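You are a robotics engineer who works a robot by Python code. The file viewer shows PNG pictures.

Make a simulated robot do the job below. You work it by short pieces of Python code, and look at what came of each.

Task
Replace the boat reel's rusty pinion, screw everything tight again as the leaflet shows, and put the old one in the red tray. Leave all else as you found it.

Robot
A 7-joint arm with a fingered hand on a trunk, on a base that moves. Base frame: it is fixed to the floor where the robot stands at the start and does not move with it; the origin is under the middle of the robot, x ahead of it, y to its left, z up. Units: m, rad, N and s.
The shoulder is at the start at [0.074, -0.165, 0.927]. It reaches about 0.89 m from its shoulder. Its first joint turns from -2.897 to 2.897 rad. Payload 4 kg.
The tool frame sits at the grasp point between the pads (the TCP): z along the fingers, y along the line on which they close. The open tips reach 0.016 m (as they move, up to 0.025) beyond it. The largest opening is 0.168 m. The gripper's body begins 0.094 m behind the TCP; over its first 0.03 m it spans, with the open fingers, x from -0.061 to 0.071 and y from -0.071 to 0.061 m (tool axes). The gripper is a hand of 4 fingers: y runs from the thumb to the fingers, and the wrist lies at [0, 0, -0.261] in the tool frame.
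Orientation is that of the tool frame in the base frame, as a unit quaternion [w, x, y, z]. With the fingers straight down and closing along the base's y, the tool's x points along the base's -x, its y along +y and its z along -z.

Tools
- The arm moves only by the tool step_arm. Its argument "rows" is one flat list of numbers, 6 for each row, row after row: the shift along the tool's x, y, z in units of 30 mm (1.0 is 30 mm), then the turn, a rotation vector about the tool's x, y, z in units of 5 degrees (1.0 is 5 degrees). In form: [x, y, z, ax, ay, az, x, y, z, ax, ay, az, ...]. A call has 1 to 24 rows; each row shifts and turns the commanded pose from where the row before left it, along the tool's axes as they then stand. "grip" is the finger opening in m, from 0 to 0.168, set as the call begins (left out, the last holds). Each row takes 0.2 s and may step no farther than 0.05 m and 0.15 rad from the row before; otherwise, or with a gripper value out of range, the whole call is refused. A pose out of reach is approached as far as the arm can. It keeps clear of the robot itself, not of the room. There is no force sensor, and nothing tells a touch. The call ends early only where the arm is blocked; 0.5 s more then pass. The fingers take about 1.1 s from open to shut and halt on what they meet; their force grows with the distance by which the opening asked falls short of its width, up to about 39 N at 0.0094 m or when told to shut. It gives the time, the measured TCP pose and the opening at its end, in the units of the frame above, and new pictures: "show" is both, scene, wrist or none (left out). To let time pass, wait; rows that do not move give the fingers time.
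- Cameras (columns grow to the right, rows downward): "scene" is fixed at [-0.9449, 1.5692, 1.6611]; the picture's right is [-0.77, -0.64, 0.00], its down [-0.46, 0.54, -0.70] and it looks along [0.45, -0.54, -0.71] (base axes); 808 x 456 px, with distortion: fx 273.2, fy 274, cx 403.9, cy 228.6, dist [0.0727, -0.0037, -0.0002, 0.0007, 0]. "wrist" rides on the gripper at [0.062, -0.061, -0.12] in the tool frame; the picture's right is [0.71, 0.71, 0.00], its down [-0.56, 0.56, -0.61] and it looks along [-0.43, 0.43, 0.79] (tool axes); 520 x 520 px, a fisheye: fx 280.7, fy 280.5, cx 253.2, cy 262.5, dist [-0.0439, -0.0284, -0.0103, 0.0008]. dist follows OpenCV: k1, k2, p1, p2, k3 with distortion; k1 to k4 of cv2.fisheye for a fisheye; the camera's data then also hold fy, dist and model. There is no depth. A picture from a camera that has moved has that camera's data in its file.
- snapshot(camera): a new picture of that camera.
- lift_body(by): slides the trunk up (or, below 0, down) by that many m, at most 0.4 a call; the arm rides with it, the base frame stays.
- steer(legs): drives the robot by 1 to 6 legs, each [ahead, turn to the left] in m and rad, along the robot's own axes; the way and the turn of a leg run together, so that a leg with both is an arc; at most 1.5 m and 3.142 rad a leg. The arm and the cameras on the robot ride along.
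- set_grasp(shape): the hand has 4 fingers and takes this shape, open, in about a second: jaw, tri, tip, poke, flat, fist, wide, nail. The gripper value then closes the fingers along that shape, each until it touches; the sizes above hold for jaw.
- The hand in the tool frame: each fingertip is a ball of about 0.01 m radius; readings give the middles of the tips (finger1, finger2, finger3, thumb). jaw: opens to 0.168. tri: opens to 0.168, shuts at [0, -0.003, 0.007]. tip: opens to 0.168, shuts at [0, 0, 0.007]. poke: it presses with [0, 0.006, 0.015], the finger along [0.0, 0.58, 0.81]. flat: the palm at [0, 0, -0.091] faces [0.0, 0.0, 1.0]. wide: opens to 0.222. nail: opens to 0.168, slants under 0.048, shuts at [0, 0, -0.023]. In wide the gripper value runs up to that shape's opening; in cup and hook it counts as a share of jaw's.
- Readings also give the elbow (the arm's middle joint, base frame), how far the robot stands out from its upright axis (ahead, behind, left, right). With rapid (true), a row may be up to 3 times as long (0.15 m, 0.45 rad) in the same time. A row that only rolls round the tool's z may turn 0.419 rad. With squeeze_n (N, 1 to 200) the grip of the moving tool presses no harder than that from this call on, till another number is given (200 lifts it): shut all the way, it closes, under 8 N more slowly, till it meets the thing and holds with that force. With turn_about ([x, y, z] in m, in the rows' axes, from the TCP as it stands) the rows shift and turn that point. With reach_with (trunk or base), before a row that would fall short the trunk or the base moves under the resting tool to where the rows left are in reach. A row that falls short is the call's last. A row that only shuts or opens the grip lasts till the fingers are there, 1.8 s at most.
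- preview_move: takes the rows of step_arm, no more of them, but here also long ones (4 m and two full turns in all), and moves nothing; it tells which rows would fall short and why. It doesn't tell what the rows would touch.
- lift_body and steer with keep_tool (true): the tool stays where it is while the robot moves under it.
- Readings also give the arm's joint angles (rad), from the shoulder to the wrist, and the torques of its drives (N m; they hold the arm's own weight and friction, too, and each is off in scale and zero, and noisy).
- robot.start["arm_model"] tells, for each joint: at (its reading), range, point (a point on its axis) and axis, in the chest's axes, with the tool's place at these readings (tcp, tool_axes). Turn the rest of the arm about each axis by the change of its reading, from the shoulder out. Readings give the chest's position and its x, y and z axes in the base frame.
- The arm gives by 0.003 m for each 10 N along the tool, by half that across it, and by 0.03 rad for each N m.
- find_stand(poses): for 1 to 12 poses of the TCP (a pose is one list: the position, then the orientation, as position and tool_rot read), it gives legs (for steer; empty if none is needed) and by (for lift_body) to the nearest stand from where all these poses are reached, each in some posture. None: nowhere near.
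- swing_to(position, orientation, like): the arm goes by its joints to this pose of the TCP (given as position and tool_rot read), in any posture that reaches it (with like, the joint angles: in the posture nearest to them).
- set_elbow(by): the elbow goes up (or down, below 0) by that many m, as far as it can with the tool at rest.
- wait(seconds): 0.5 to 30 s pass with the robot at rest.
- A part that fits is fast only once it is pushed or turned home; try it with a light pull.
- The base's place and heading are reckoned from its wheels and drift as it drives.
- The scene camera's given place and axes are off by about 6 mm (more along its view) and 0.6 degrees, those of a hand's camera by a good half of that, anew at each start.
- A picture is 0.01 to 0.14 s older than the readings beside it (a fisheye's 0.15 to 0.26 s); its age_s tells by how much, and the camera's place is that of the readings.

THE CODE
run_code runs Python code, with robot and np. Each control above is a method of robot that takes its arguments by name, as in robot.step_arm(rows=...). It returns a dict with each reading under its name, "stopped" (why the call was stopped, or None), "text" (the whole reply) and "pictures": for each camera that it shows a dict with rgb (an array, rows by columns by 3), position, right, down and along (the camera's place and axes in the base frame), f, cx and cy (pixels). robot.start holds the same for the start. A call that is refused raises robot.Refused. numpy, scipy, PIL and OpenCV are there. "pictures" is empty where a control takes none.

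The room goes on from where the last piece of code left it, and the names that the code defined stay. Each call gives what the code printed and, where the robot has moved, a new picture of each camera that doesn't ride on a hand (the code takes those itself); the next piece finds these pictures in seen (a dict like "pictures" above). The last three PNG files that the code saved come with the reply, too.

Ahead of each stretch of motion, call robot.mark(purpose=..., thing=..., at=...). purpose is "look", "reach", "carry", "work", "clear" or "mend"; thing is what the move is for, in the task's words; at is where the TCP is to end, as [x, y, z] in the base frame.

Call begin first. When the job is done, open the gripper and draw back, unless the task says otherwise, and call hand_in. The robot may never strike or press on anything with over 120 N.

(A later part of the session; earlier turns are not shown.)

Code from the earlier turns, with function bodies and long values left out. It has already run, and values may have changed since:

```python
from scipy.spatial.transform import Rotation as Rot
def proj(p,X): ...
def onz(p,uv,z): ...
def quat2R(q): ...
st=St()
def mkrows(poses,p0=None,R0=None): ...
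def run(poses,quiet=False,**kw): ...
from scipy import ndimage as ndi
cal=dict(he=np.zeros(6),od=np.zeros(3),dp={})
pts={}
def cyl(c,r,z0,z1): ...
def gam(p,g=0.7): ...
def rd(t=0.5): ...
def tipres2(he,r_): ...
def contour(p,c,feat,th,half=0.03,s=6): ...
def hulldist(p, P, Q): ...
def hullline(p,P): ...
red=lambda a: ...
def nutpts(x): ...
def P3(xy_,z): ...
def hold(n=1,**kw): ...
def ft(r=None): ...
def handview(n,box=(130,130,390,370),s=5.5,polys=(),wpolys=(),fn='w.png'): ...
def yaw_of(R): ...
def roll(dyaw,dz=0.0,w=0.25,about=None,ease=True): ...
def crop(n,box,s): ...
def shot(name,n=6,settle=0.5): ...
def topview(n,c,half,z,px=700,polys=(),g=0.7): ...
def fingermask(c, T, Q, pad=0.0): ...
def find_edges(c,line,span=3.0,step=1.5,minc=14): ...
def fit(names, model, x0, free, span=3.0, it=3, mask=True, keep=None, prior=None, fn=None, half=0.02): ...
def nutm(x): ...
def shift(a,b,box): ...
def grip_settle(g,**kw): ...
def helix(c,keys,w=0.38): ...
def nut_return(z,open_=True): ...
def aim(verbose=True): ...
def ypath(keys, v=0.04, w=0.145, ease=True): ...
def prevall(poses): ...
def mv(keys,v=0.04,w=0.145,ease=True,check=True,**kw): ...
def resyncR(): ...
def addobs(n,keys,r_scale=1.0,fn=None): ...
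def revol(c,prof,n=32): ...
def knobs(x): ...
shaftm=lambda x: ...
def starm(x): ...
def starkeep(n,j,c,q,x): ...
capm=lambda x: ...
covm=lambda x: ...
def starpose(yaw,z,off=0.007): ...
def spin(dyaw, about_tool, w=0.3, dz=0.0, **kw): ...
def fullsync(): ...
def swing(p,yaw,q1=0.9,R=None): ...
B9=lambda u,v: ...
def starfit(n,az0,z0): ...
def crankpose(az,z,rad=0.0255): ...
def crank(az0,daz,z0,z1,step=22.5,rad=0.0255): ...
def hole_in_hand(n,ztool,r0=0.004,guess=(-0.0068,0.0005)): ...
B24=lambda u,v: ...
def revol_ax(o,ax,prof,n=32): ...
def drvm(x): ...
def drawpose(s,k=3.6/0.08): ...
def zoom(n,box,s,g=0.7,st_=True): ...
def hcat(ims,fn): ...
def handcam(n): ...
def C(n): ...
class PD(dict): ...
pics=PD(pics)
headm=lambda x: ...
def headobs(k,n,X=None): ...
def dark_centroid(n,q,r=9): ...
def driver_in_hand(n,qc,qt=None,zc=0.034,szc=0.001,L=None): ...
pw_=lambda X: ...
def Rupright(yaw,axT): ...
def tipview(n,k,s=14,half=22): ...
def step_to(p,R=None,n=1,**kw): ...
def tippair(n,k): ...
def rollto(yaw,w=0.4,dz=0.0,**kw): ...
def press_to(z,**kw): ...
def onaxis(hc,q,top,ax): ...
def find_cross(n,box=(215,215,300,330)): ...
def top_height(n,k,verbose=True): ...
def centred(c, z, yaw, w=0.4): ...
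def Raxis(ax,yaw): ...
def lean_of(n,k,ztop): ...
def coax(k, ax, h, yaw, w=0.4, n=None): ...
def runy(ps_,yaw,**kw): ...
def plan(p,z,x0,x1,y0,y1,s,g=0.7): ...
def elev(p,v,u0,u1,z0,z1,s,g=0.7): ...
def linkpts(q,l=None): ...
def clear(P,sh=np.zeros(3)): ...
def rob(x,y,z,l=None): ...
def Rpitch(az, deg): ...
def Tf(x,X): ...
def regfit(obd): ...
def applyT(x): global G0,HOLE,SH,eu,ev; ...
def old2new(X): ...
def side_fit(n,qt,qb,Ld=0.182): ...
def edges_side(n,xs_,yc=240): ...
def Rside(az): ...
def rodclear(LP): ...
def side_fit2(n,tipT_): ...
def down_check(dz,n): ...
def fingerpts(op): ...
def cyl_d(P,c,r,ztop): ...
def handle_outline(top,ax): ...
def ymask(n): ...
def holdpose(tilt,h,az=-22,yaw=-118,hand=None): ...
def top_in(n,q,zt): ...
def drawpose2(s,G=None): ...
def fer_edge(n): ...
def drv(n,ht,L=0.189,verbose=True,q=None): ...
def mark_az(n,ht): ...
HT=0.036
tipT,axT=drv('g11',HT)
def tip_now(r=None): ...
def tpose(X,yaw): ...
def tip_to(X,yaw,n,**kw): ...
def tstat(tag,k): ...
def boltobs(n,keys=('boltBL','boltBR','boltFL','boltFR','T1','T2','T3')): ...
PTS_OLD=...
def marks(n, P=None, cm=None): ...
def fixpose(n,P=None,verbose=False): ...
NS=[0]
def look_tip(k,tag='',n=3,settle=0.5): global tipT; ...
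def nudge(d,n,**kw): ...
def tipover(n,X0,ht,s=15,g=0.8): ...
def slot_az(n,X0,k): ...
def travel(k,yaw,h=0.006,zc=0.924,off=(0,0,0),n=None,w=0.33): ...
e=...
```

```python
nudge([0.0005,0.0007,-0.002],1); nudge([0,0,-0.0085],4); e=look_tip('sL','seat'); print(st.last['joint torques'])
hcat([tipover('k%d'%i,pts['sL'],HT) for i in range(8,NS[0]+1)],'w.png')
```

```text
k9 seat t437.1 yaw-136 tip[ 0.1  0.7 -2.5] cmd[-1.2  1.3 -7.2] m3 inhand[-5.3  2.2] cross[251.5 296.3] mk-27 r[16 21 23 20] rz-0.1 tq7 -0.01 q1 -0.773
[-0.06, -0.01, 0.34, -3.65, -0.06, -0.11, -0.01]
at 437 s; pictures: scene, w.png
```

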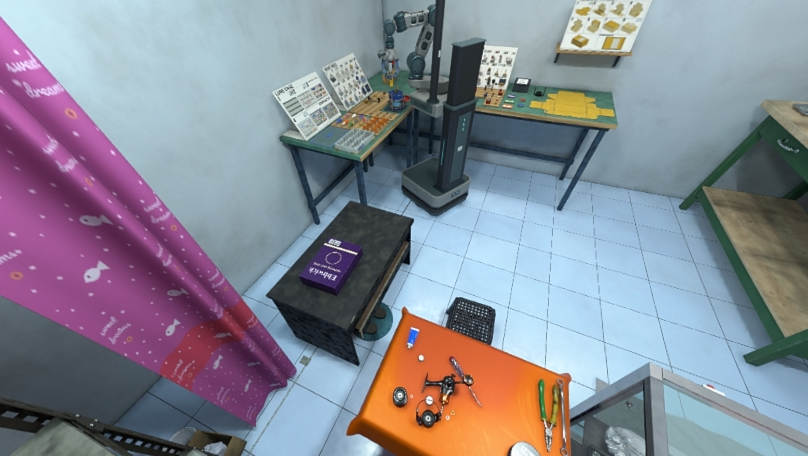

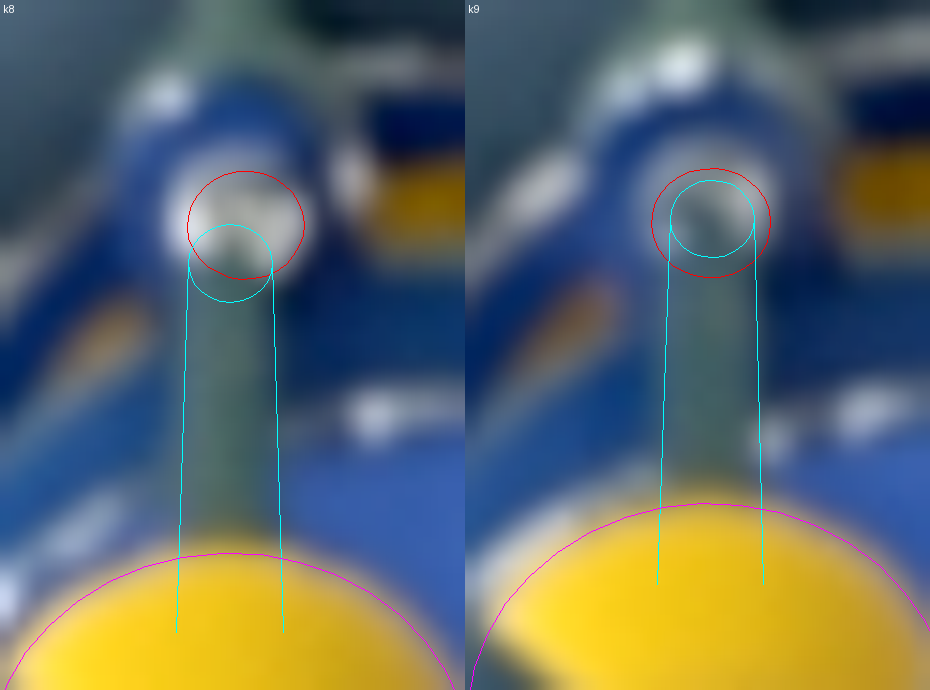

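```python
def turn_probe(step,nmax,stop=0.6):
    log=[]
    for i in range(nmax):
        r=spin(step,[tipT[0],tipT[1],0],w=0.36); re=np.degrees(Rot.from_matrix(quat2R(r['tool_rot'])@st.R.T).as_rotvec()); f_=np.array(r['fingertips'])
        tw=np.degrees(np.mean([f_[0,1]/f_[0,0],-f_[1,0]/f_[1,1],f_[2,1]/f_[2,0],-f_[3,0]/f_[3,1]]))
        print(round(st.yaw),'z',r['position'][2],'rz',round(re[2],2),'tq7',r['joint torques'][6],'tq1',r['joint torques'][:2],'tq4',r['joint torques'][3],'twist',round(tw,1))
        if abs(r['joint torques'][6])>stop: break
turn_probe(5,8)
e=look_tip('sL','probe')
```

```text
-132 z 1.0371 rz -0.34 tq7 0.0 tq1 [-0.1, -0.11] tq4 -3.44 twist 0.8
-126 z 1.0373 rz -0.11 tq7 0.02 tq1 [0.62, 0.63] tq4 -4.29 twist 0.8
-122 z 1.0367 rz -0.25 tq7 0.0 tq1 [0.33, 0.19] tq4 -4.1 twist 0.8
-116 z 1.0367 rz -0.16 tq7 -0.03 tq1 [0.54, 0.23] tq4 -4.19 twist 0.8
-112 z 1.0368 rz -0.42 tq7 -0.04 tq1 [-0.08, 0.07] tq4 -4.28 twist 0.8
-106 z 1.0377 rz -0.17 tq7 0.0 tq1 [0.37, 0.43] tq4 -3.39 twist 0.9
-102 z 1.0378 rz -0.2 tq7 0.01 tq1 [0.43, 0.3] tq4 -4.41 twist 0.9
-96 z 1.0365 rz -0.31 tq7 0.0 tq1 [-0.47, -0.5] tq4 -3.28 twist 0.9
k10 probe t445.4 yaw-96 tip[-0.4  1.1 -2.7] cmd[-1.5  1.6 -7.2] m3 inhand[-4.3  1.2] cross[250.9 297.7] mk-27 r[16 21 22 20] rz-0.3 tq7 -0.01 q1 -0.675
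at 445 s; pictures: scene
```

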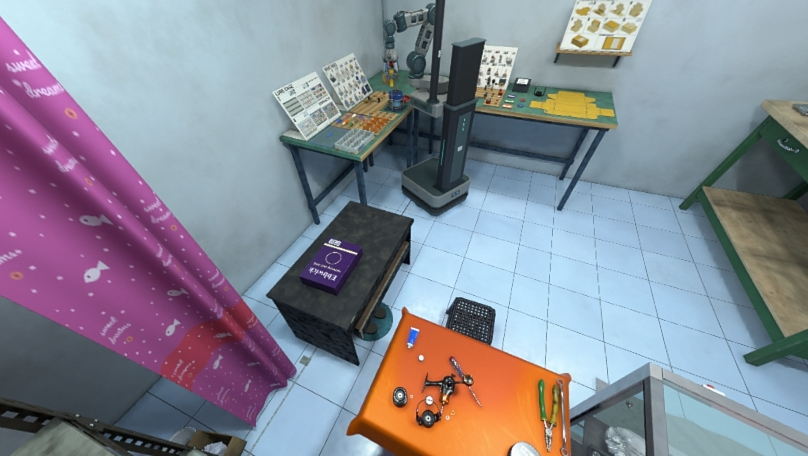

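```python
t=robot.preview_move(rows=mkrows(roll(140-st.yaw,w=0.36)))['text']; print(t[:100])
r=spin(140-st.yaw,[tipT[0],tipT[1],0],w=0.36); print(r['joint angles'],r['position'])
e=look_tip('sL','end'); ft(); print(st.last['grip_width'])
hcat([tipover('k%d'%i,pts['sL'],HT) for i in range(10,NS[0]+1)]+[zoom('k11',(150,100,360,330),3)],'w.png')
```

```text
every row is in reach
fingertips at the last pose, as now bent (base frame): [[0.483, 0.006, 1.028],
[-0.159, -1.244, -0.284, 2.21, 0.005, 1.215, -2.793] [0.4772, 0.0106, 1.0375]
k11 end t449.0 yaw140 tip[-0.4  0.7 -1.4] cmd[-1.5  1.  -7.2] m3 inhand[-3.8  2.2] cross[249.7 298.6] mk-28 r[16 21 25 20] rz-0.3 tq7 -0.03 q1 -0.159
  tips mm [[16.4, -0.2, 4.8], [-0.2, 21.3, 6.0], [-24.5, -0.1, 3.0], [1.0, -20.3, 5.2]] q7 -2.791 tq [-0.2, 0.21, -3.5, -3.83, -0.02, -0.13, -0.03]
0.0306
at 449 s; pictures: scene, w.png
```

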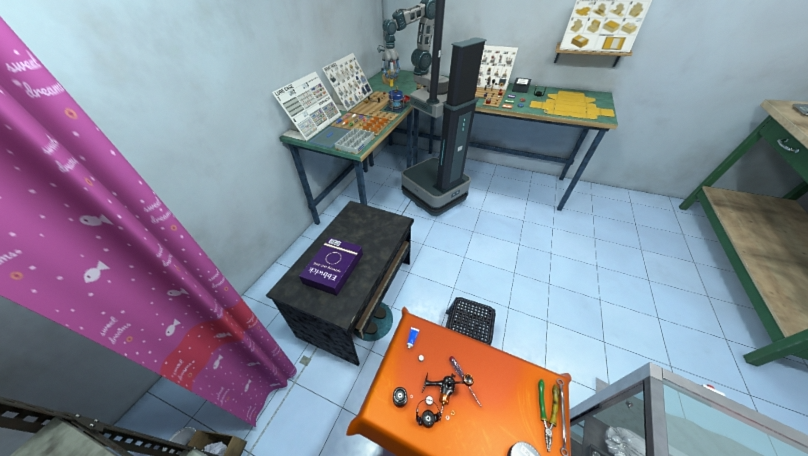

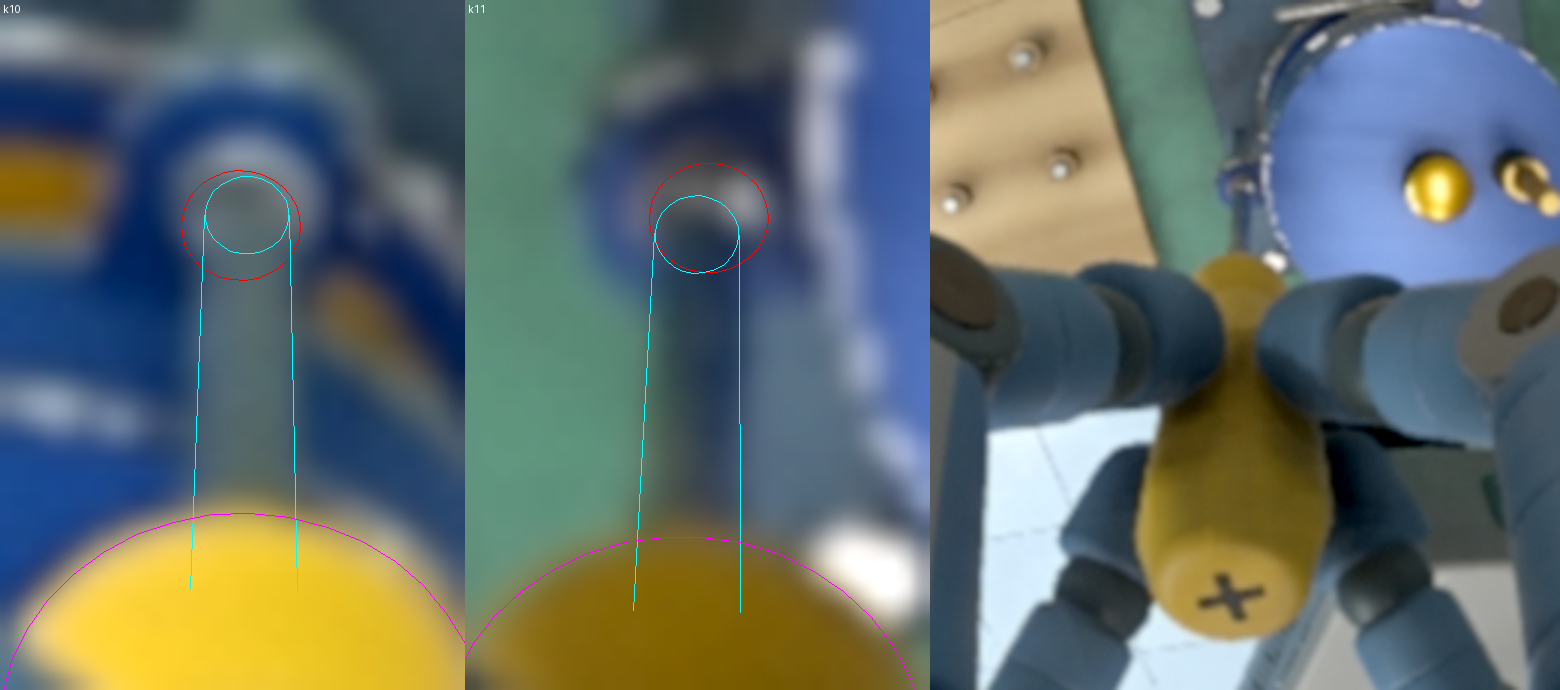

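```python
def top_look(k,zt,n=3,q=None):
    NS[0]+=1; nm='k%d'%NS[0]; shot(nm,n=n); fixpose(nm); qc=find_cross(nm)
    if qc is None: print(nm,'no cross'); return nm,None,None
    X=onz(C(nm),qc,zt); T=np.array(pts[k])+[-0.0003,0.0006,-0.0015]; ax=(X-T)/np.linalg.norm(X-T); cm=C(nm); f_=np.array(st.last['fingertips'])
    g=cm['Rt'].T@(T+ax*(cm['tcp'][2]-0.006-T[2])/ax[2]-cm['tcp']); pics[nm]['qc']=qc
    print(f"{nm} t{st.last['clock']} yaw{st.yaw:.0f} cross{np.round(qc,1)} lean{np.round(np.degrees(ax[:2]),1)} handle in tool{np.round(g[:2]*1000,1)} r{np.round(np.hypot(f_[:,0],f_[:,1])*1000).astype(int)} z{np.round(f_[:,2]*1000).astype(int)} w{st.last['grip_width']}")
    return nm,ax,g
nudge([0.002,0.0,0.0055],2); r=hold(grip=0.038,quiet=True); ft(r)
nm,ax,g=top_look('sL',1.074)
zoom(nm,(150,100,360,340),4).save('w.png')
```

```text
tips mm [[19.5, 0.6, 4.6], [0.4, 24.9, 3.8], [-26.7, -0.7, 4.6], [0.7, -23.3, 5.0]] q7 -2.796 tq [0.22, 0.21, -7.58, -6.72, -0.02, 0.03, -0.02]
k12 t451.3 yaw140 cross[248.7 293.7] lean[0.9 0.7] handle in tool[-3.9 -0.2] r[20 25 27 24] z[5 4 5 5] w0.0368
at 451 s; pictures: scene, w.png
```

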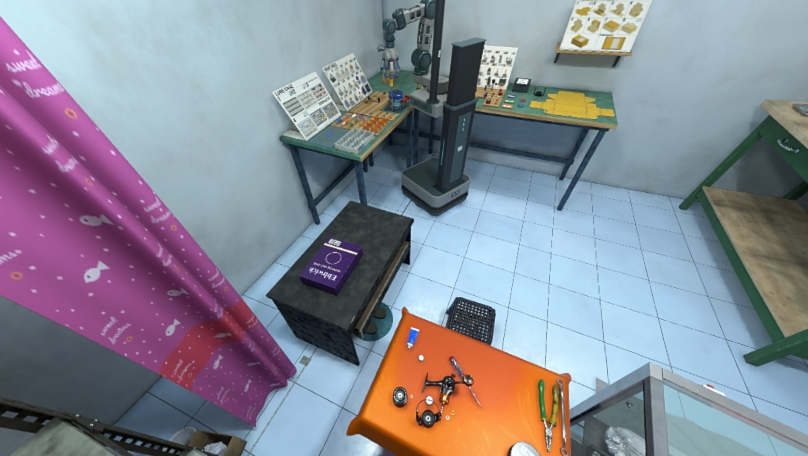

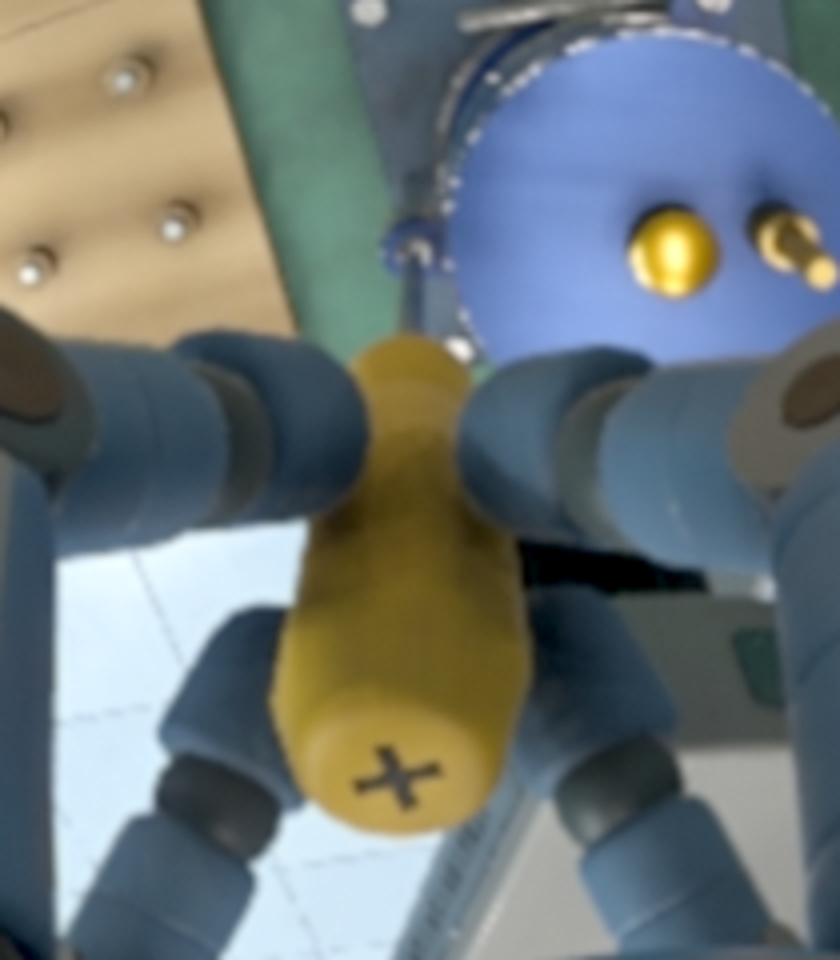

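```python
r=hold(grip=0.0412,quiet=True); ft(r)
nm,ax,g=top_look('sL',1.074)
zoom(nm,(150,100,360,340),4).save('w.png')
```

```text
tips mm [[28.9, 0.7, 5.7], [0.1, 29.2, 5.2], [-29.5, 0.1, 6.4], [-0.2, -29.1, 5.7]] q7 -2.796 tq [0.26, -0.06, -7.26, -6.28, 0.03, -0.06, 0.01]
k13 t452.8 yaw140 cross[228.7 285.9] lean[2.  3.3] handle in tool[-6.1 -7.4] r[30 30 30 30] z[6 6 6 6] w0.0427
at 453 s; pictures: scene, w.png
```

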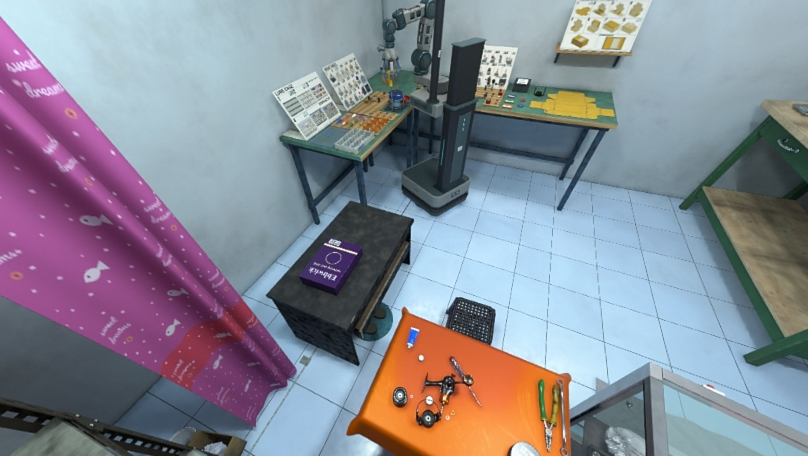

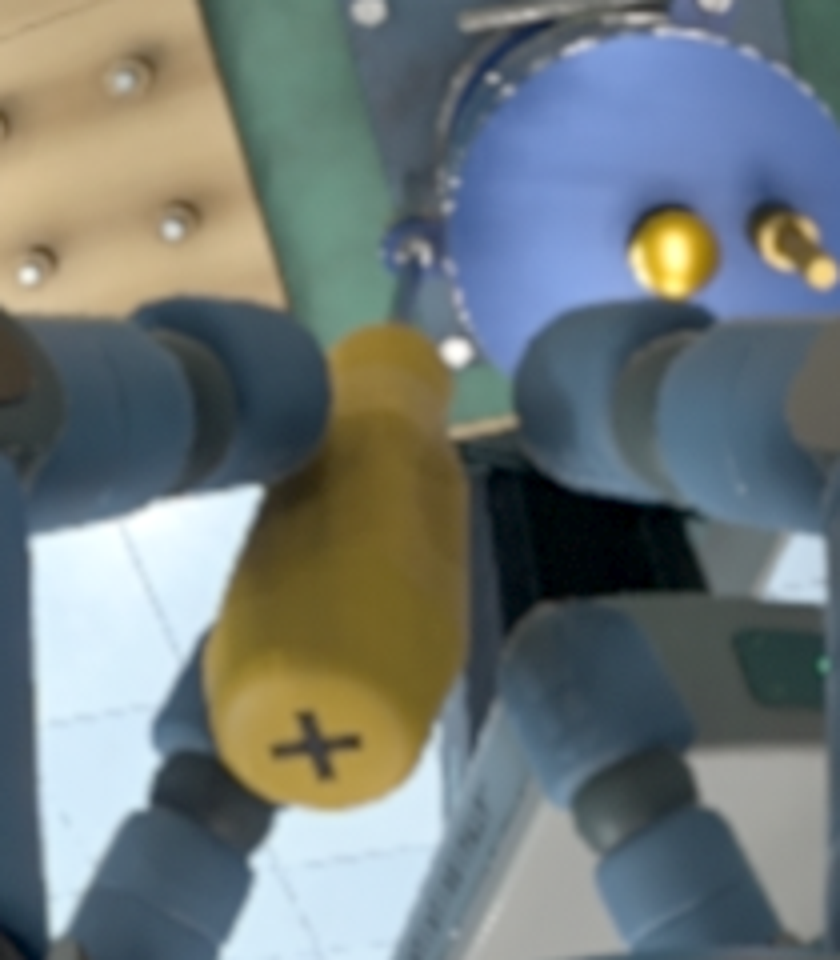

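```python
def mark2(nm,zt):
    cm=C(nm); P=onz(cm,pics[nm]['qc'],zt); an=np.radians(np.arange(0,360,3)); G=pics[nm]['rgb'][...,0].astype(float); v=0
    for rr in(0.003,0.004,0.005):
        u=proj(cm,P+rr*np.c_[np.cos(an),np.sin(an),0*an]); v=v-ndi.map_coordinates(G,[u[:,1],u[:,0]],order=1)
    return round(np.degrees(np.angle((v*np.exp(4j*an)).sum()))/4,1)
print('mark',mark2('k13',1.074))
ims=[]
for y in(105,70):
    r=rollto(y,w=0.25,quiet=True); nm,ax,g=top_look('sL',1.074); print('mark',mark2(nm,1.074)); ims.append(zoom(nm,(170,100,340,340),3))
hcat(ims,'w.png')
```

```text
mark 14.8
k14 t454.6 yaw105 cross[224.  285.6] lean[4.6 2.6] handle in tool[-6.5 -8.1] r[30 30 30 30] z[6 6 6 6] w0.0427
mark 11.0
k15 t456.4 yaw70 cross[251.5 267.6] lean[ 4.3 -4.3] handle in tool[ 6.9 -7.4] r[30 30 30 30] z[6 6 6 6] w0.0427
mark 13.6
at 456 s; pictures: scene, w.png
```

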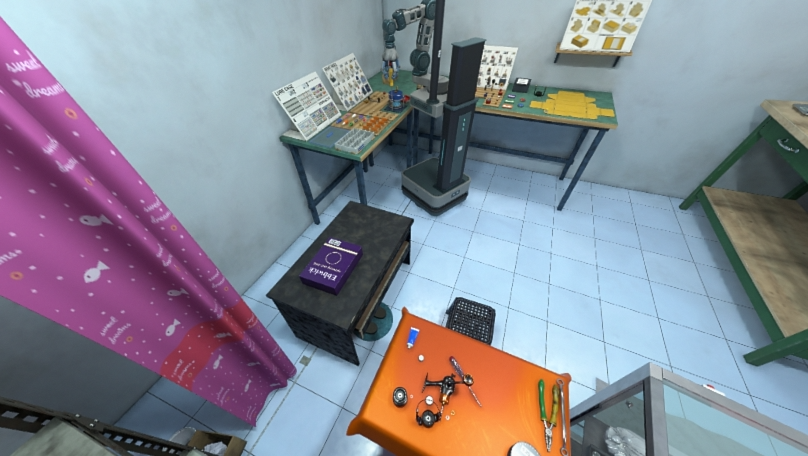

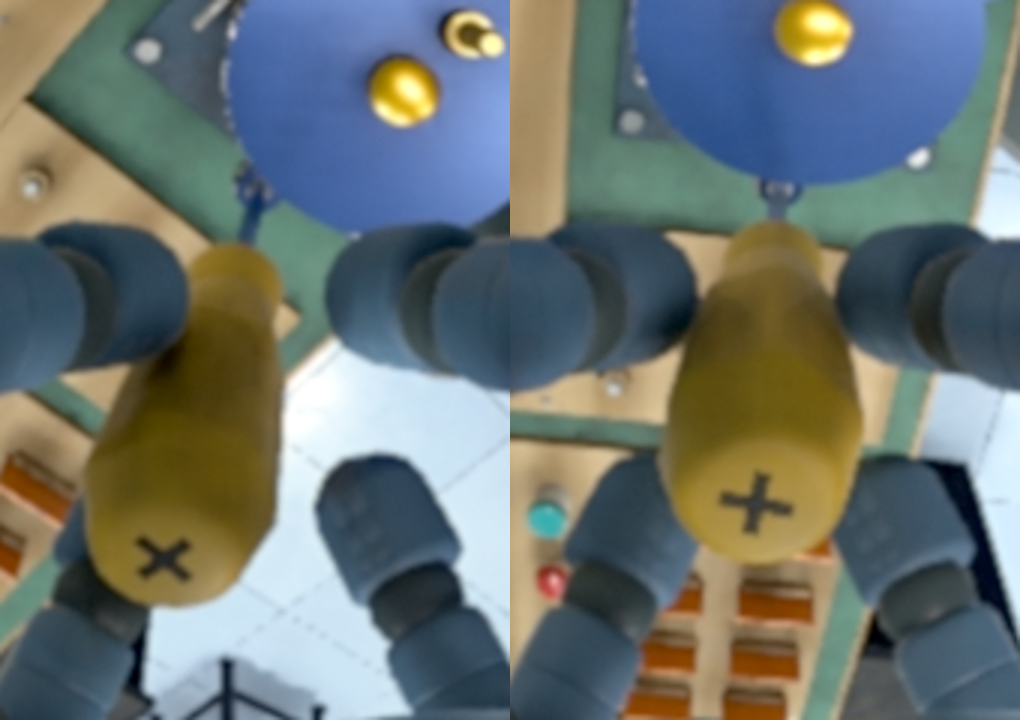

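```python
off=-cal['dp']['k15'][:3]*1e-3; print(off)
ps_=centred((pts['sL']+[-0.0003,0.0006,0]+off)[:2],1.0385,-172,w=0.36); r=runy(ps_,-172,quiet=True); print(r['joint angles'])
nm,ax,g=top_look('sL',1.073); print('mark',mark2(nm,1.073))
r=grip_settle(0.031,squeeze_n=20); ft(r); print(r['grip_width'])
nm2,ax,g=top_look('sL',1.073); print('mark',mark2(nm2,1.073))
hcat([zoom(n,(170,100,340,340),3) for n in(nm,nm2)],'w.png')
```

```text
[-0.0003  0.0013  0.0002]
[-0.874, -0.115, -0.593, 2.424, 0.021, 1.316, 2.227]
k16 t459.8 yaw-172 cross[255.6 265.9] lean[2.3 3.3] handle in tool[ 7.1 -7.7] r[30 30 30 30] z[6 6 6 6] w0.0426
mark 40.6
  tips mm [[20.9, 0.3, 4.9], [-0.9, 20.7, 4.7], [-21.7, -0.7, 4.2], [-0.5, -22.1, 4.8]] q7 2.22 tq [-0.63, -0.24, -1.76, -6.83, 0.08, -0.02, -0.07]
0.0336
k17 t461.6 yaw-172 cross[255.7 289.4] lean[0.  0.2] handle in tool[-0.1 -0.5] r[22 21 22 23] z[6 5 4 4] w0.0325
mark 23.7
at 462 s; pictures: scene, w.png
```

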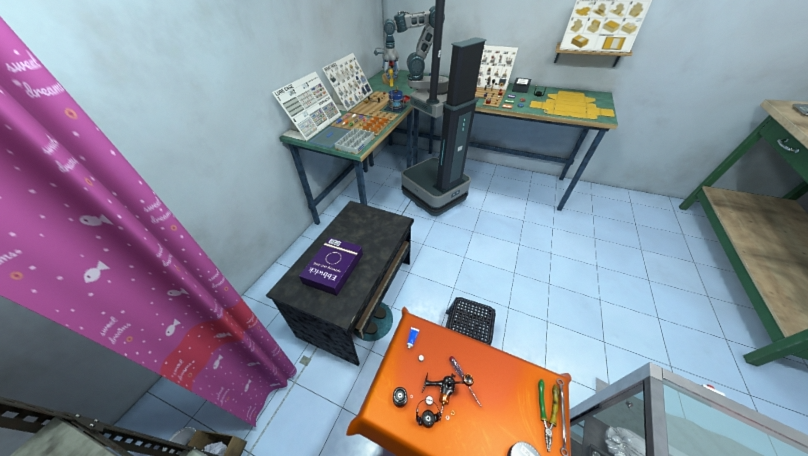

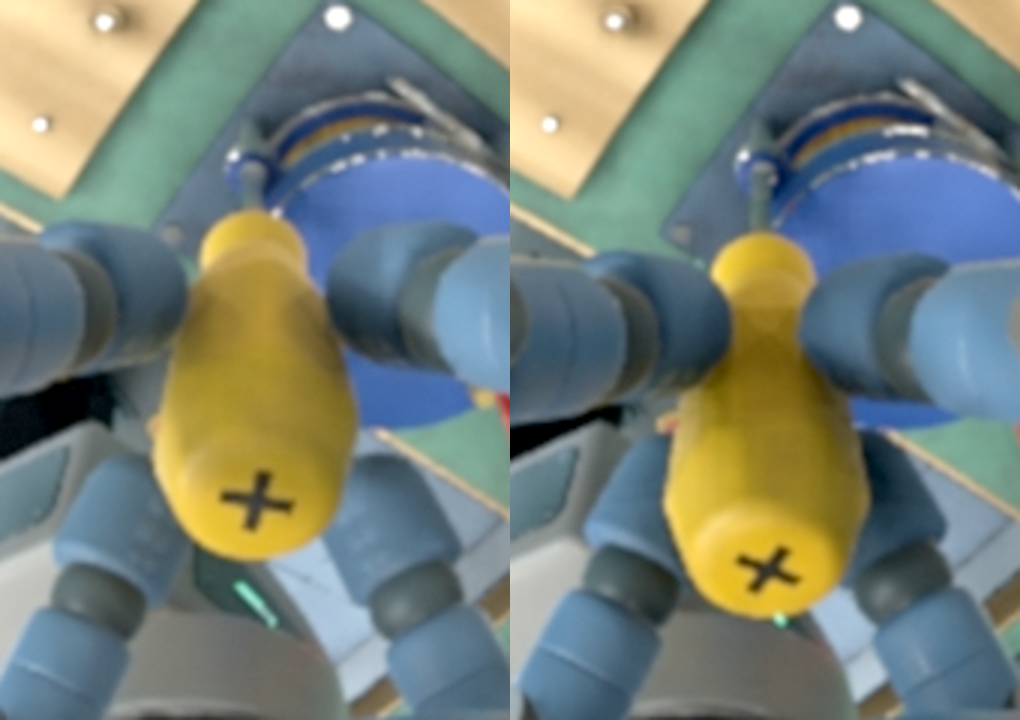

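```python
r=hold(grip=0.0,squeeze_n=25,quiet=True)
HT=0.0345; NS[0]+=1; nm='k%d'%NS[0]; shot(nm,n=3); fixpose(nm)
_drv=drv
def drv(n,ht,L=0.189,verbose=True,q=None): return _drv(n,ht,L,verbose,q if q is not None else QC)
QC=(255.5,290); tipT,axT=drv(nm,HT); ft()
def cross_px(nm): return dark_centroid(nm,dark_centroid(nm,QC,r=8),r=8)
def look_tip(k,tag='',n=3,settle=0.5):
    global tipT,QC
    NS[0]+=1; nm='k%d'%NS[0]; shot(nm,n=n,settle=settle); m=fixpose(nm); QC=cross_px(nm); tp,a=drv(nm,HT,verbose=False); cm=C(nm); tipT=0.4*tipT+0.6*tp; pics[nm]['qc']=QC
    e=cm['tcp']+cm['Rt']@tp-pts[k]; l=st.last; f_=np.array(l['fingertips']); re=np.degrees(Rot.from_matrix(quat2R(l['tool_rot'])@st.R.T).as_rotvec())
    print(f"{nm} {tag} t{l['clock']} y{st.yaw:.0f} tip{np.round(e*1000,1)} cmd{np.round((st.p+st.R@tipT-pts[k])*1000,1)} m{m} ih{np.round(tp[:2]*1000,1)} x{np.round(QC,1)} mk{mark2(nm,cm['tcp'][2]+HT):.0f} r{np.round(np.hypot(f_[:,0],f_[:,1])*1000).astype(int)} tq7 {l['joint torques'][6]} q1 {l['joint angles'][0]}")
    return e
nudge([0,0,-0.003],2); e=look_tip('sL','start')
r=spin(140-st.yaw,[tipT[0],tipT[1],0],w=0.36); e=look_tip('sL','end')
```

```text
k18 cross [256.4 290.5] top [ -0.2   0.3 -34.5] tip [  0.1  -2.3 154.5] grip [-0.1 -0.3] res 0.28
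  tips mm [[20.7, 0.3, 5.0], [-0.5, 19.9, 4.0], [-19.7, -0.1, 3.3], [0.2, -20.9, 4.0]] q7 2.22 tq [0.23, 0.22, -2.0, -6.73, -0.1, -0.06, -0.02]
k19 start t463.9 y-172 tip[-0.3  1.1 -3.3] cmd[-0.9  3.5 -5.6] m4 ih[-0.2 -1.2] x[256.1 290.3] mk24 r[21 20 20 21] tq7 -0.03 q1 -0.876
k20 end t468.3 y140 tip[ 0.4  0.2 -3. ] cmd[-0.3  2.4 -5.5] m2 ih[ 1.8 -0.9] x[254.8 291.4] mk-25 r[21 20 20 21] tq7 -0.02 q1 -0.176
at 468 s; pictures: scene
```

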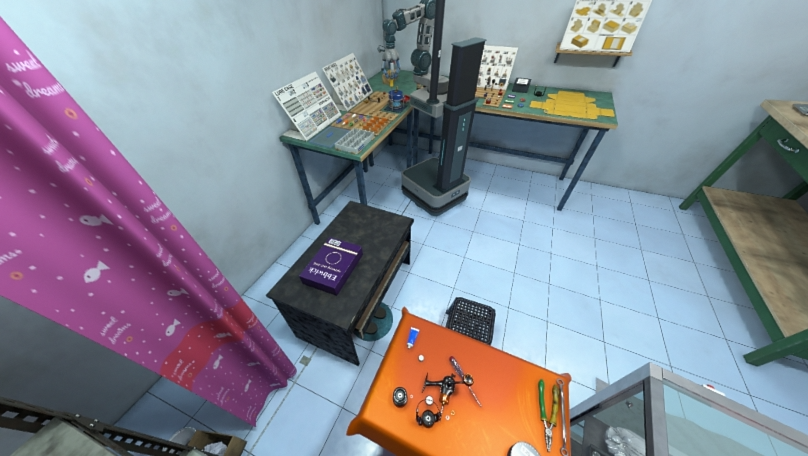

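```python
REF={'sL':np.array([-0.0002,0.0006]),'sB':np.array([-0.0005,0.0005]),'sF':np.array([-0.0003,0.0005])}
ZS={'sL':-0.003}; FF={}
def seat(k,press=0.003,e=None,tol=0.0009):
    # from a hover: trim by picture, lower, check; True if the bit went in
    for attempt in range(4):
        if e is None: e=look_tip(k,'hover')
        d=REF[k]-e[:2]; FF[k]=FF.get(k,np.zeros(2))+d*0.6
        if np.linalg.norm(d)>0.0016:
            nudge([d[0]*.9,d[1]*.9,0],2); e=look_tip(k,'hover2'); d=REF[k]-e[:2]
        dz=ZS[k]-press-e[2]; d=d*0.9; aim(False); p0=st.p.copy()
        run([(p0+[d[0]*a,d[1]*a,dz*b],st.R) for a,b in((0.8,0.12),(1,0.35),(1,0.7),(1,1))],quiet=True)
        e=look_tip(k,'seat')
        if e[2]<ZS[k]+0.0013 and np.linalg.norm(e[:2]-REF[k])<0.0016: return e
        print('   missed'); nudge([0,0,(e[2]-(st.p+st.R@tipT-pts[k])[2])+0.0025],2); e=None
    return None
def back(k,yaw,e):
    up=ZS[k]+0.0062-(st.p+st.R@tipT-pts[k])[2]; f=FF.get(k,np.zeros(2)); FF[k]=np.zeros(2)
    nudge([0,0,up],2); spin(yaw-st.yaw,[tipT[0],tipT[1],0],w=0.41)
def stroke(k,yaw,w=0.38): return spin(yaw-st.yaw,[tipT[0],tipT[1],0],w=w)
back('sL',-135,e); e=seat('sL')
hcat([tipover('k%d'%i,pts['sL'],HT) for i in range(max(21,NS[0]-3),NS[0]+1)],'w.png')
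```

```text
k21 hover t472.7 y-135 tip[-0.4  1.   4.5] cmd[-0.4  2.6  3.2] m2 ih[ 1.1 -1.6] x[255.2 296.7] mk-30 r[21 20 20 21] tq7 0.06 q1 -0.754
k22 seat t474.4 y-135 tip[ 0.2  1.5 -6.3] cmd[ 0.6  3.5 -6.7] m2 ih[ 1.9 -1. ] x[254.7 296.9] mk-30 r[20 20 20 21] tq7 -0.01 q1 -0.756
at 474 s; pictures: scene, w.png
```

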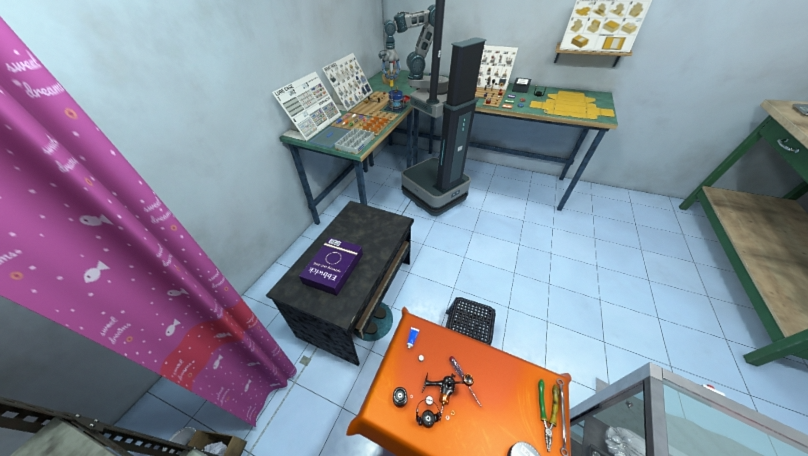

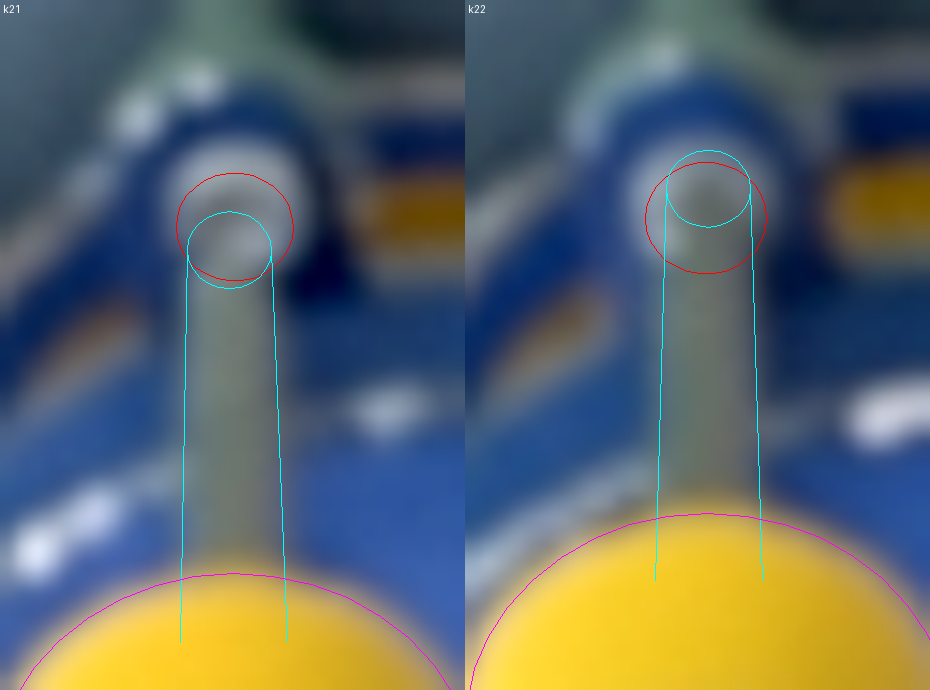

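```python
def ht_of(n,q):
    hc=C('@'+n); f_=np.array(pics[n]['last']['fingertips']); cen=np.array([(f_[0,0]+f_[2,0])/2,(f_[1,1]+f_[3,1])/2]); out=[]
    for ht in(0.034,0.039):
        tp,a=_drv(n,ht,verbose=False,q=q); g=tp+a*(0.189-ht-0.005); out.append(((g[:2]-cen)@np.array([1,-1])/2**.5))
    return 0.034+0.005*(0-out[0])/(out[1]-out[0])
for n,k,turns in(('d13','sB',0),('d16','sB',0),('d17','sB',.87),('d18','sB',0),('d25','sB',.87),('d26','sB',1.6),('k4','sB',.67),('k5','sB',1.4),('k9','sL',0),('k10','sL',.1),('k11','sL',.76),('k19','sL',0.03),('k20','sL',.9),('k22','sL',.9)):
    q=dark_centroid(n,(254,294),r=10); q=dark_centroid(n,dark_centroid(n,q,r=8),r=8); ht=ht_of(n,q); tp,a=_drv(n,ht,verbose=False,q=q); cm=C(n); X0=np.array(PTS_OLD[k]) if n[0]=='d' else pts[k]
    e=cm['tcp']+cm['Rt']@tp-X0; F_=(pics[n]['last']['position'][2]-pics[n]['cmd'][0][2])*1000
    print(n,k,'turns',turns,'ht',round(ht*1000,1),'tip z',round((e[2]+X0[2])*1000,1),'lat',np.round(e[:2]*1000,1),'press mm',round(F_,1),'tips z',np.round(np.array(pics[n]['last']['fingertips'])[:,2].mean()*1000,1))
```

```text
d13 sB turns 0 ht 37.6 tip z 885.2 lat [-0.1 -0.5] press mm -0.1 tips z 4.0
d16 sB turns 0 ht 37.9 tip z 884.6 lat [-0.4 -0.2] press mm 3.6 tips z 3.1
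d17 sB turns 0.87 ht 37.8 tip z 884.9 lat [-0.6  0.4] press mm 3.9 tips z 3.1
d18 sB turns 0 ht 36.9 tip z 884.4 lat [-0.2 -0.6] press mm -0.2 tips z 3.7
d25 sB turns 0.87 ht 36.6 tip z 883.9 lat [-0.3  0.9] press mm 1.8 tips z 3.4
d26 sB turns 1.6 ht 37.7 tip z 884.9 lat [-0.4  0.4] press mm 0.9 tips z 3.4
k4 sB turns 0.67 ht 34.8 tip z 883.9 lat [-0.6  1. ] press mm 1.9 tips z 4.6
k5 sB turns 1.4 ht 35.4 tip z 884.0 lat [-0.4  0.5] press mm 3.7 tips z 4.5
k9 sL turns 0 ht 36.4 tip z 884.4 lat [0.1 0.7] press mm 5.0 tips z 4.6
k10 sL turns 0.1 ht 37.3 tip z 885.1 lat [-0.2  0.9] press mm 4.2 tips z 4.8
k11 sL turns 0.76 ht 36.9 tip z 886.1 lat [-0.6  0.7] press mm 5.1 tips z 4.8
k19 sL turns 0.03 ht 35.6 tip z 884.3 lat [-0.4  0.9] press mm 2.8 tips z 4.1
k20 sL turns 0.9 ht 35.8 tip z 884.8 lat [0.1 0.2] press mm 2.6 tips z 3.8
k22 sL turns 0.9 ht 39.2 tip z 884.8 lat [0.1 0.4] press mm 0.3 tips z 4.0
at 474 s; pictures: none, as the robot has not moved
```

```python
def look_tip(k,tag='',n=3,settle=0.5):
    global tipT,QC,HT
    NS[0]+=1; nm='k%d'%NS[0]; shot(nm,n=n,settle=settle); m=fixpose(nm); QC=cross_px(nm); h=ht_of(nm,QC); HT=h if abs(h-HT)>0.0015 else 0.6*HT+0.4*h
    tp,a=drv(nm,HT,verbose=False); cm=C(nm); tipT=np.r_[0.4*tipT[:2]+0.6*tp[:2],tp[2]]; pics[nm]['qc']=QC; pics[nm]['ht']=HT
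    e=cm['tcp']+cm['Rt']@tp-pts[k]; l=st.last; f_=np.array(l['fingertips'])
    print(f"{nm} {tag} t{l['clock']} y{st.yaw:.0f} tip{np.round(e*1000,1)} cmd{np.round((st.p+st.R@tipT-pts[k])*1000,1)} m{m} ih{np.round(tp[:2]*1000,1)} ht{h*1000:.1f} x{np.round(QC,1)} mk{mark2(nm,cm['tcp'][2]+HT):.0f} r{np.round(np.hypot(f_[:,0],f_[:,1])*1000).astype(int)} tq7 {l['joint torques'][6]}")
    return e
HT=0.0388; tipT[2]=0.189-HT; ZS['sL']=-0.002
nudge([0,0,-0.0042],2)
for i in range(3):
    stroke('sL',140); e=look_tip('sL','end'); ZS['sL']=0.5*ZS['sL']+0.5*e[2]
    if i==2: break
    back('sL',-135,e); e=seat('sL',press=0.004)
    if e is None: break
```

```text
k23 end t478.6 y140 tip[ 0.1  0.1 -2.4] cmd[ 0.   1.7 -6.7] m2 ih[0.9 0.7] ht39.6 x[253.8 297.2] mk-26 r[20 20 20 21] tq7 -0.01
k24 hover t483.2 y-135 tip[-0.2  0.2  4.8] cmd[0.1 1.5 4.1] m2 ih[1.  0.3] ht39.3 x[254.2 296.8] mk-30 r[20 20 20 21] tq7 0.04
k25 seat t485.1 y-135 tip[-0.1  0.6 -2.5] cmd[ 0.2  1.6 -6.8] m2 ih[0.8 0.6] ht39.6 x[254.1 297.2] mk-30 r[20 20 20 21] tq7 -0.01
k26 end t488.9 y140 tip[ 0.2  0.3 -1.6] cmd[-0.1  1.4 -6.7] m2 ih[0.7 1. ] ht39.6 x[254.  297.2] mk-25 r[20 20 20 21] tq7 -0.01
k27 hover t493.6 y-135 tip[-1.6  0.3  8.5] cmd[-0.5  1.4  8.2] m2 ih[0.4 0.4] ht43.3 x[255.2 303.6] mk-30 r[21 20 20 21] tq7 0.01
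k28 seat t495.4 y-135 tip[ 0.4  0.6 -2.6] cmd[ 0.7  1.6 -6.4] m2 ih[0.3 0.5] ht42.9 x[255.1 304.1] mk-30 r[20 20 20 21] tq7 0.0
k29 end t499.6 y140 tip[-0.   0.3 -1.8] cmd[ 0.3  1.  -6.4] m2 ih[0.6 1.7] ht43.1 x[253.7 304.1] mk-25 r[20 20 20 21] tq7 -0.05
at 500 s; pictures: scene
```

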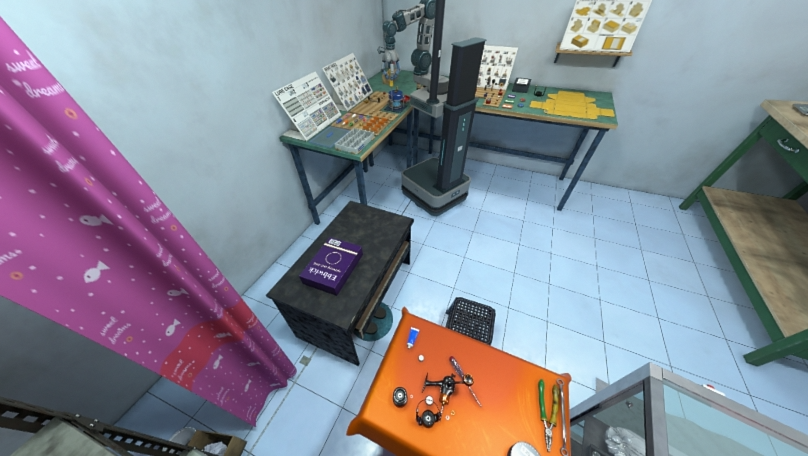

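```python
for n in['k%d'%i for i in range(19,30)]:
    l=pics[n]['last']; print(n,l['position'],np.round(pics[n]['cmd'][0],4),l['grip_width'],np.round(np.array(l['fingertips'])[:,2]*1000,1),l['joint torques'],l['chest position'][2],l['trunk travel left (down, up)'],np.round(cal['dp'][n][:3],1))
hcat([zoom(n,(205,135,305,330),3.8) for n in('k7','k21','k24','k27','k28')],'w.png')
hcat([zoom(n,(236,138,272,176),10.5,g=0.9) for n in('k7','k8','k21','k24','k27')],'s.png')
```

```text
k19 [0.4728, 0.0131, 1.0383] [0.4725 0.0113 1.0355] 0.0327 [5.  4.  3.3 4. ] [-0.01, -0.07, -0.77, -5.48, -0.05, -0.11, -0.03] 1.1008 [-0.586, 0.004] [ 0.3 -2.  -0.3]
k20 [0.4718, 0.0124, 1.0381] [0.4712 0.0116 1.0355] 0.0327 [3.8 4.  3.3 4. ] [-0.15, -0.05, -5.31, -4.98, -0.08, -0.18, -0.02] 1.1008 [-0.586, 0.004] [ 0.8 -0.8 -0.1]
k21 [0.4721, 0.0115, 1.0459] [0.4729 0.0102 1.0442] 0.0327 [3.8 4.  3.3 4. ] [-0.46, 0.57, -2.3, -6.88, -0.05, 0.02, 0.06] 1.1006 [-0.586, 0.004] [ 1.2 -1.5 -0.2]
k22 [0.4723, 0.0114, 1.0346] [0.4734 0.011  1.0343] 0.0327 [4.5 4.  3.3 4. ] [0.44, -0.02, -2.32, -6.43, -0.11, 0.03, -0.01] 1.1006 [-0.586, 0.004] [ 0.9 -1.4  0. ]
k23 [0.4717, 0.0129, 1.0338] [0.4721 0.0119 1.0298] 0.0329 [4.5 4.  3.3 4. ] [-0.1, 0.24, -3.2, -3.57, 0.01, -0.09, -0.01] 1.1006 [-0.586, 0.004] [ 0.6 -1.6 -0.1]
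k24 [0.4722, 0.0114, 1.0415] [0.4723 0.0103 1.0404] 0.0328 [4.5 4.  3.3 4. ] [-0.07, 0.13, -2.21, -6.62, 0.01, -0.08, 0.04] 1.1006 [-0.586, 0.004] [ 0.3 -1.5 -0.1]
k25 [0.4712, 0.0112, 1.0347] [0.4723 0.0107 1.0294] 0.033 [4.5 4.  3.3 4. ] [0.14, 0.26, 0.62, -3.59, -0.06, -0.05, -0.01] 1.1007 [-0.586, 0.004] [ 0.6 -0.6 -0.3]
k26 [0.4722, 0.014, 1.0346] [0.4729 0.0119 1.0294] 0.0332 [4.5 3.7 3.3 4. ] [0.15, 0.0, -3.54, -3.84, -0.08, -0.15, -0.01] 1.1007 [-0.586, 0.004] [ 0.8 -1.4 -0.2]
k27 [0.4708, 0.0117, 1.0412] [0.4718 0.0108 1.0404] 0.033 [4.  3.7 3.3 4. ] [-0.64, 0.86, -1.94, -6.47, -0.16, -0.08, 0.01] 1.101 [-0.586, 0.004] [ 0.6 -1.  -0.3]
k28 [0.4718, 0.0117, 1.0302] [0.4731 0.0111 1.0261] 0.033 [3.3 3.7 3.3 4. ] [-0.1, 0.23, 0.66, -3.52, 0.0, -0.05, 0.0] 1.101 [-0.586, 0.004] [ 1.2 -0.8  0.1]
k29 [0.4727, 0.0123, 1.0304] [0.4738 0.0117 1.0261] 0.033 [3.3 3.7 3.3 4. ] [-0.09, 0.07, -3.62, -3.57, -0.1, -0.14, -0.05] 1.101 [-0.586, 0.004] [ 0.7 -0.7 -0. ]
at 500 s; pictures: w.png, s.png
```

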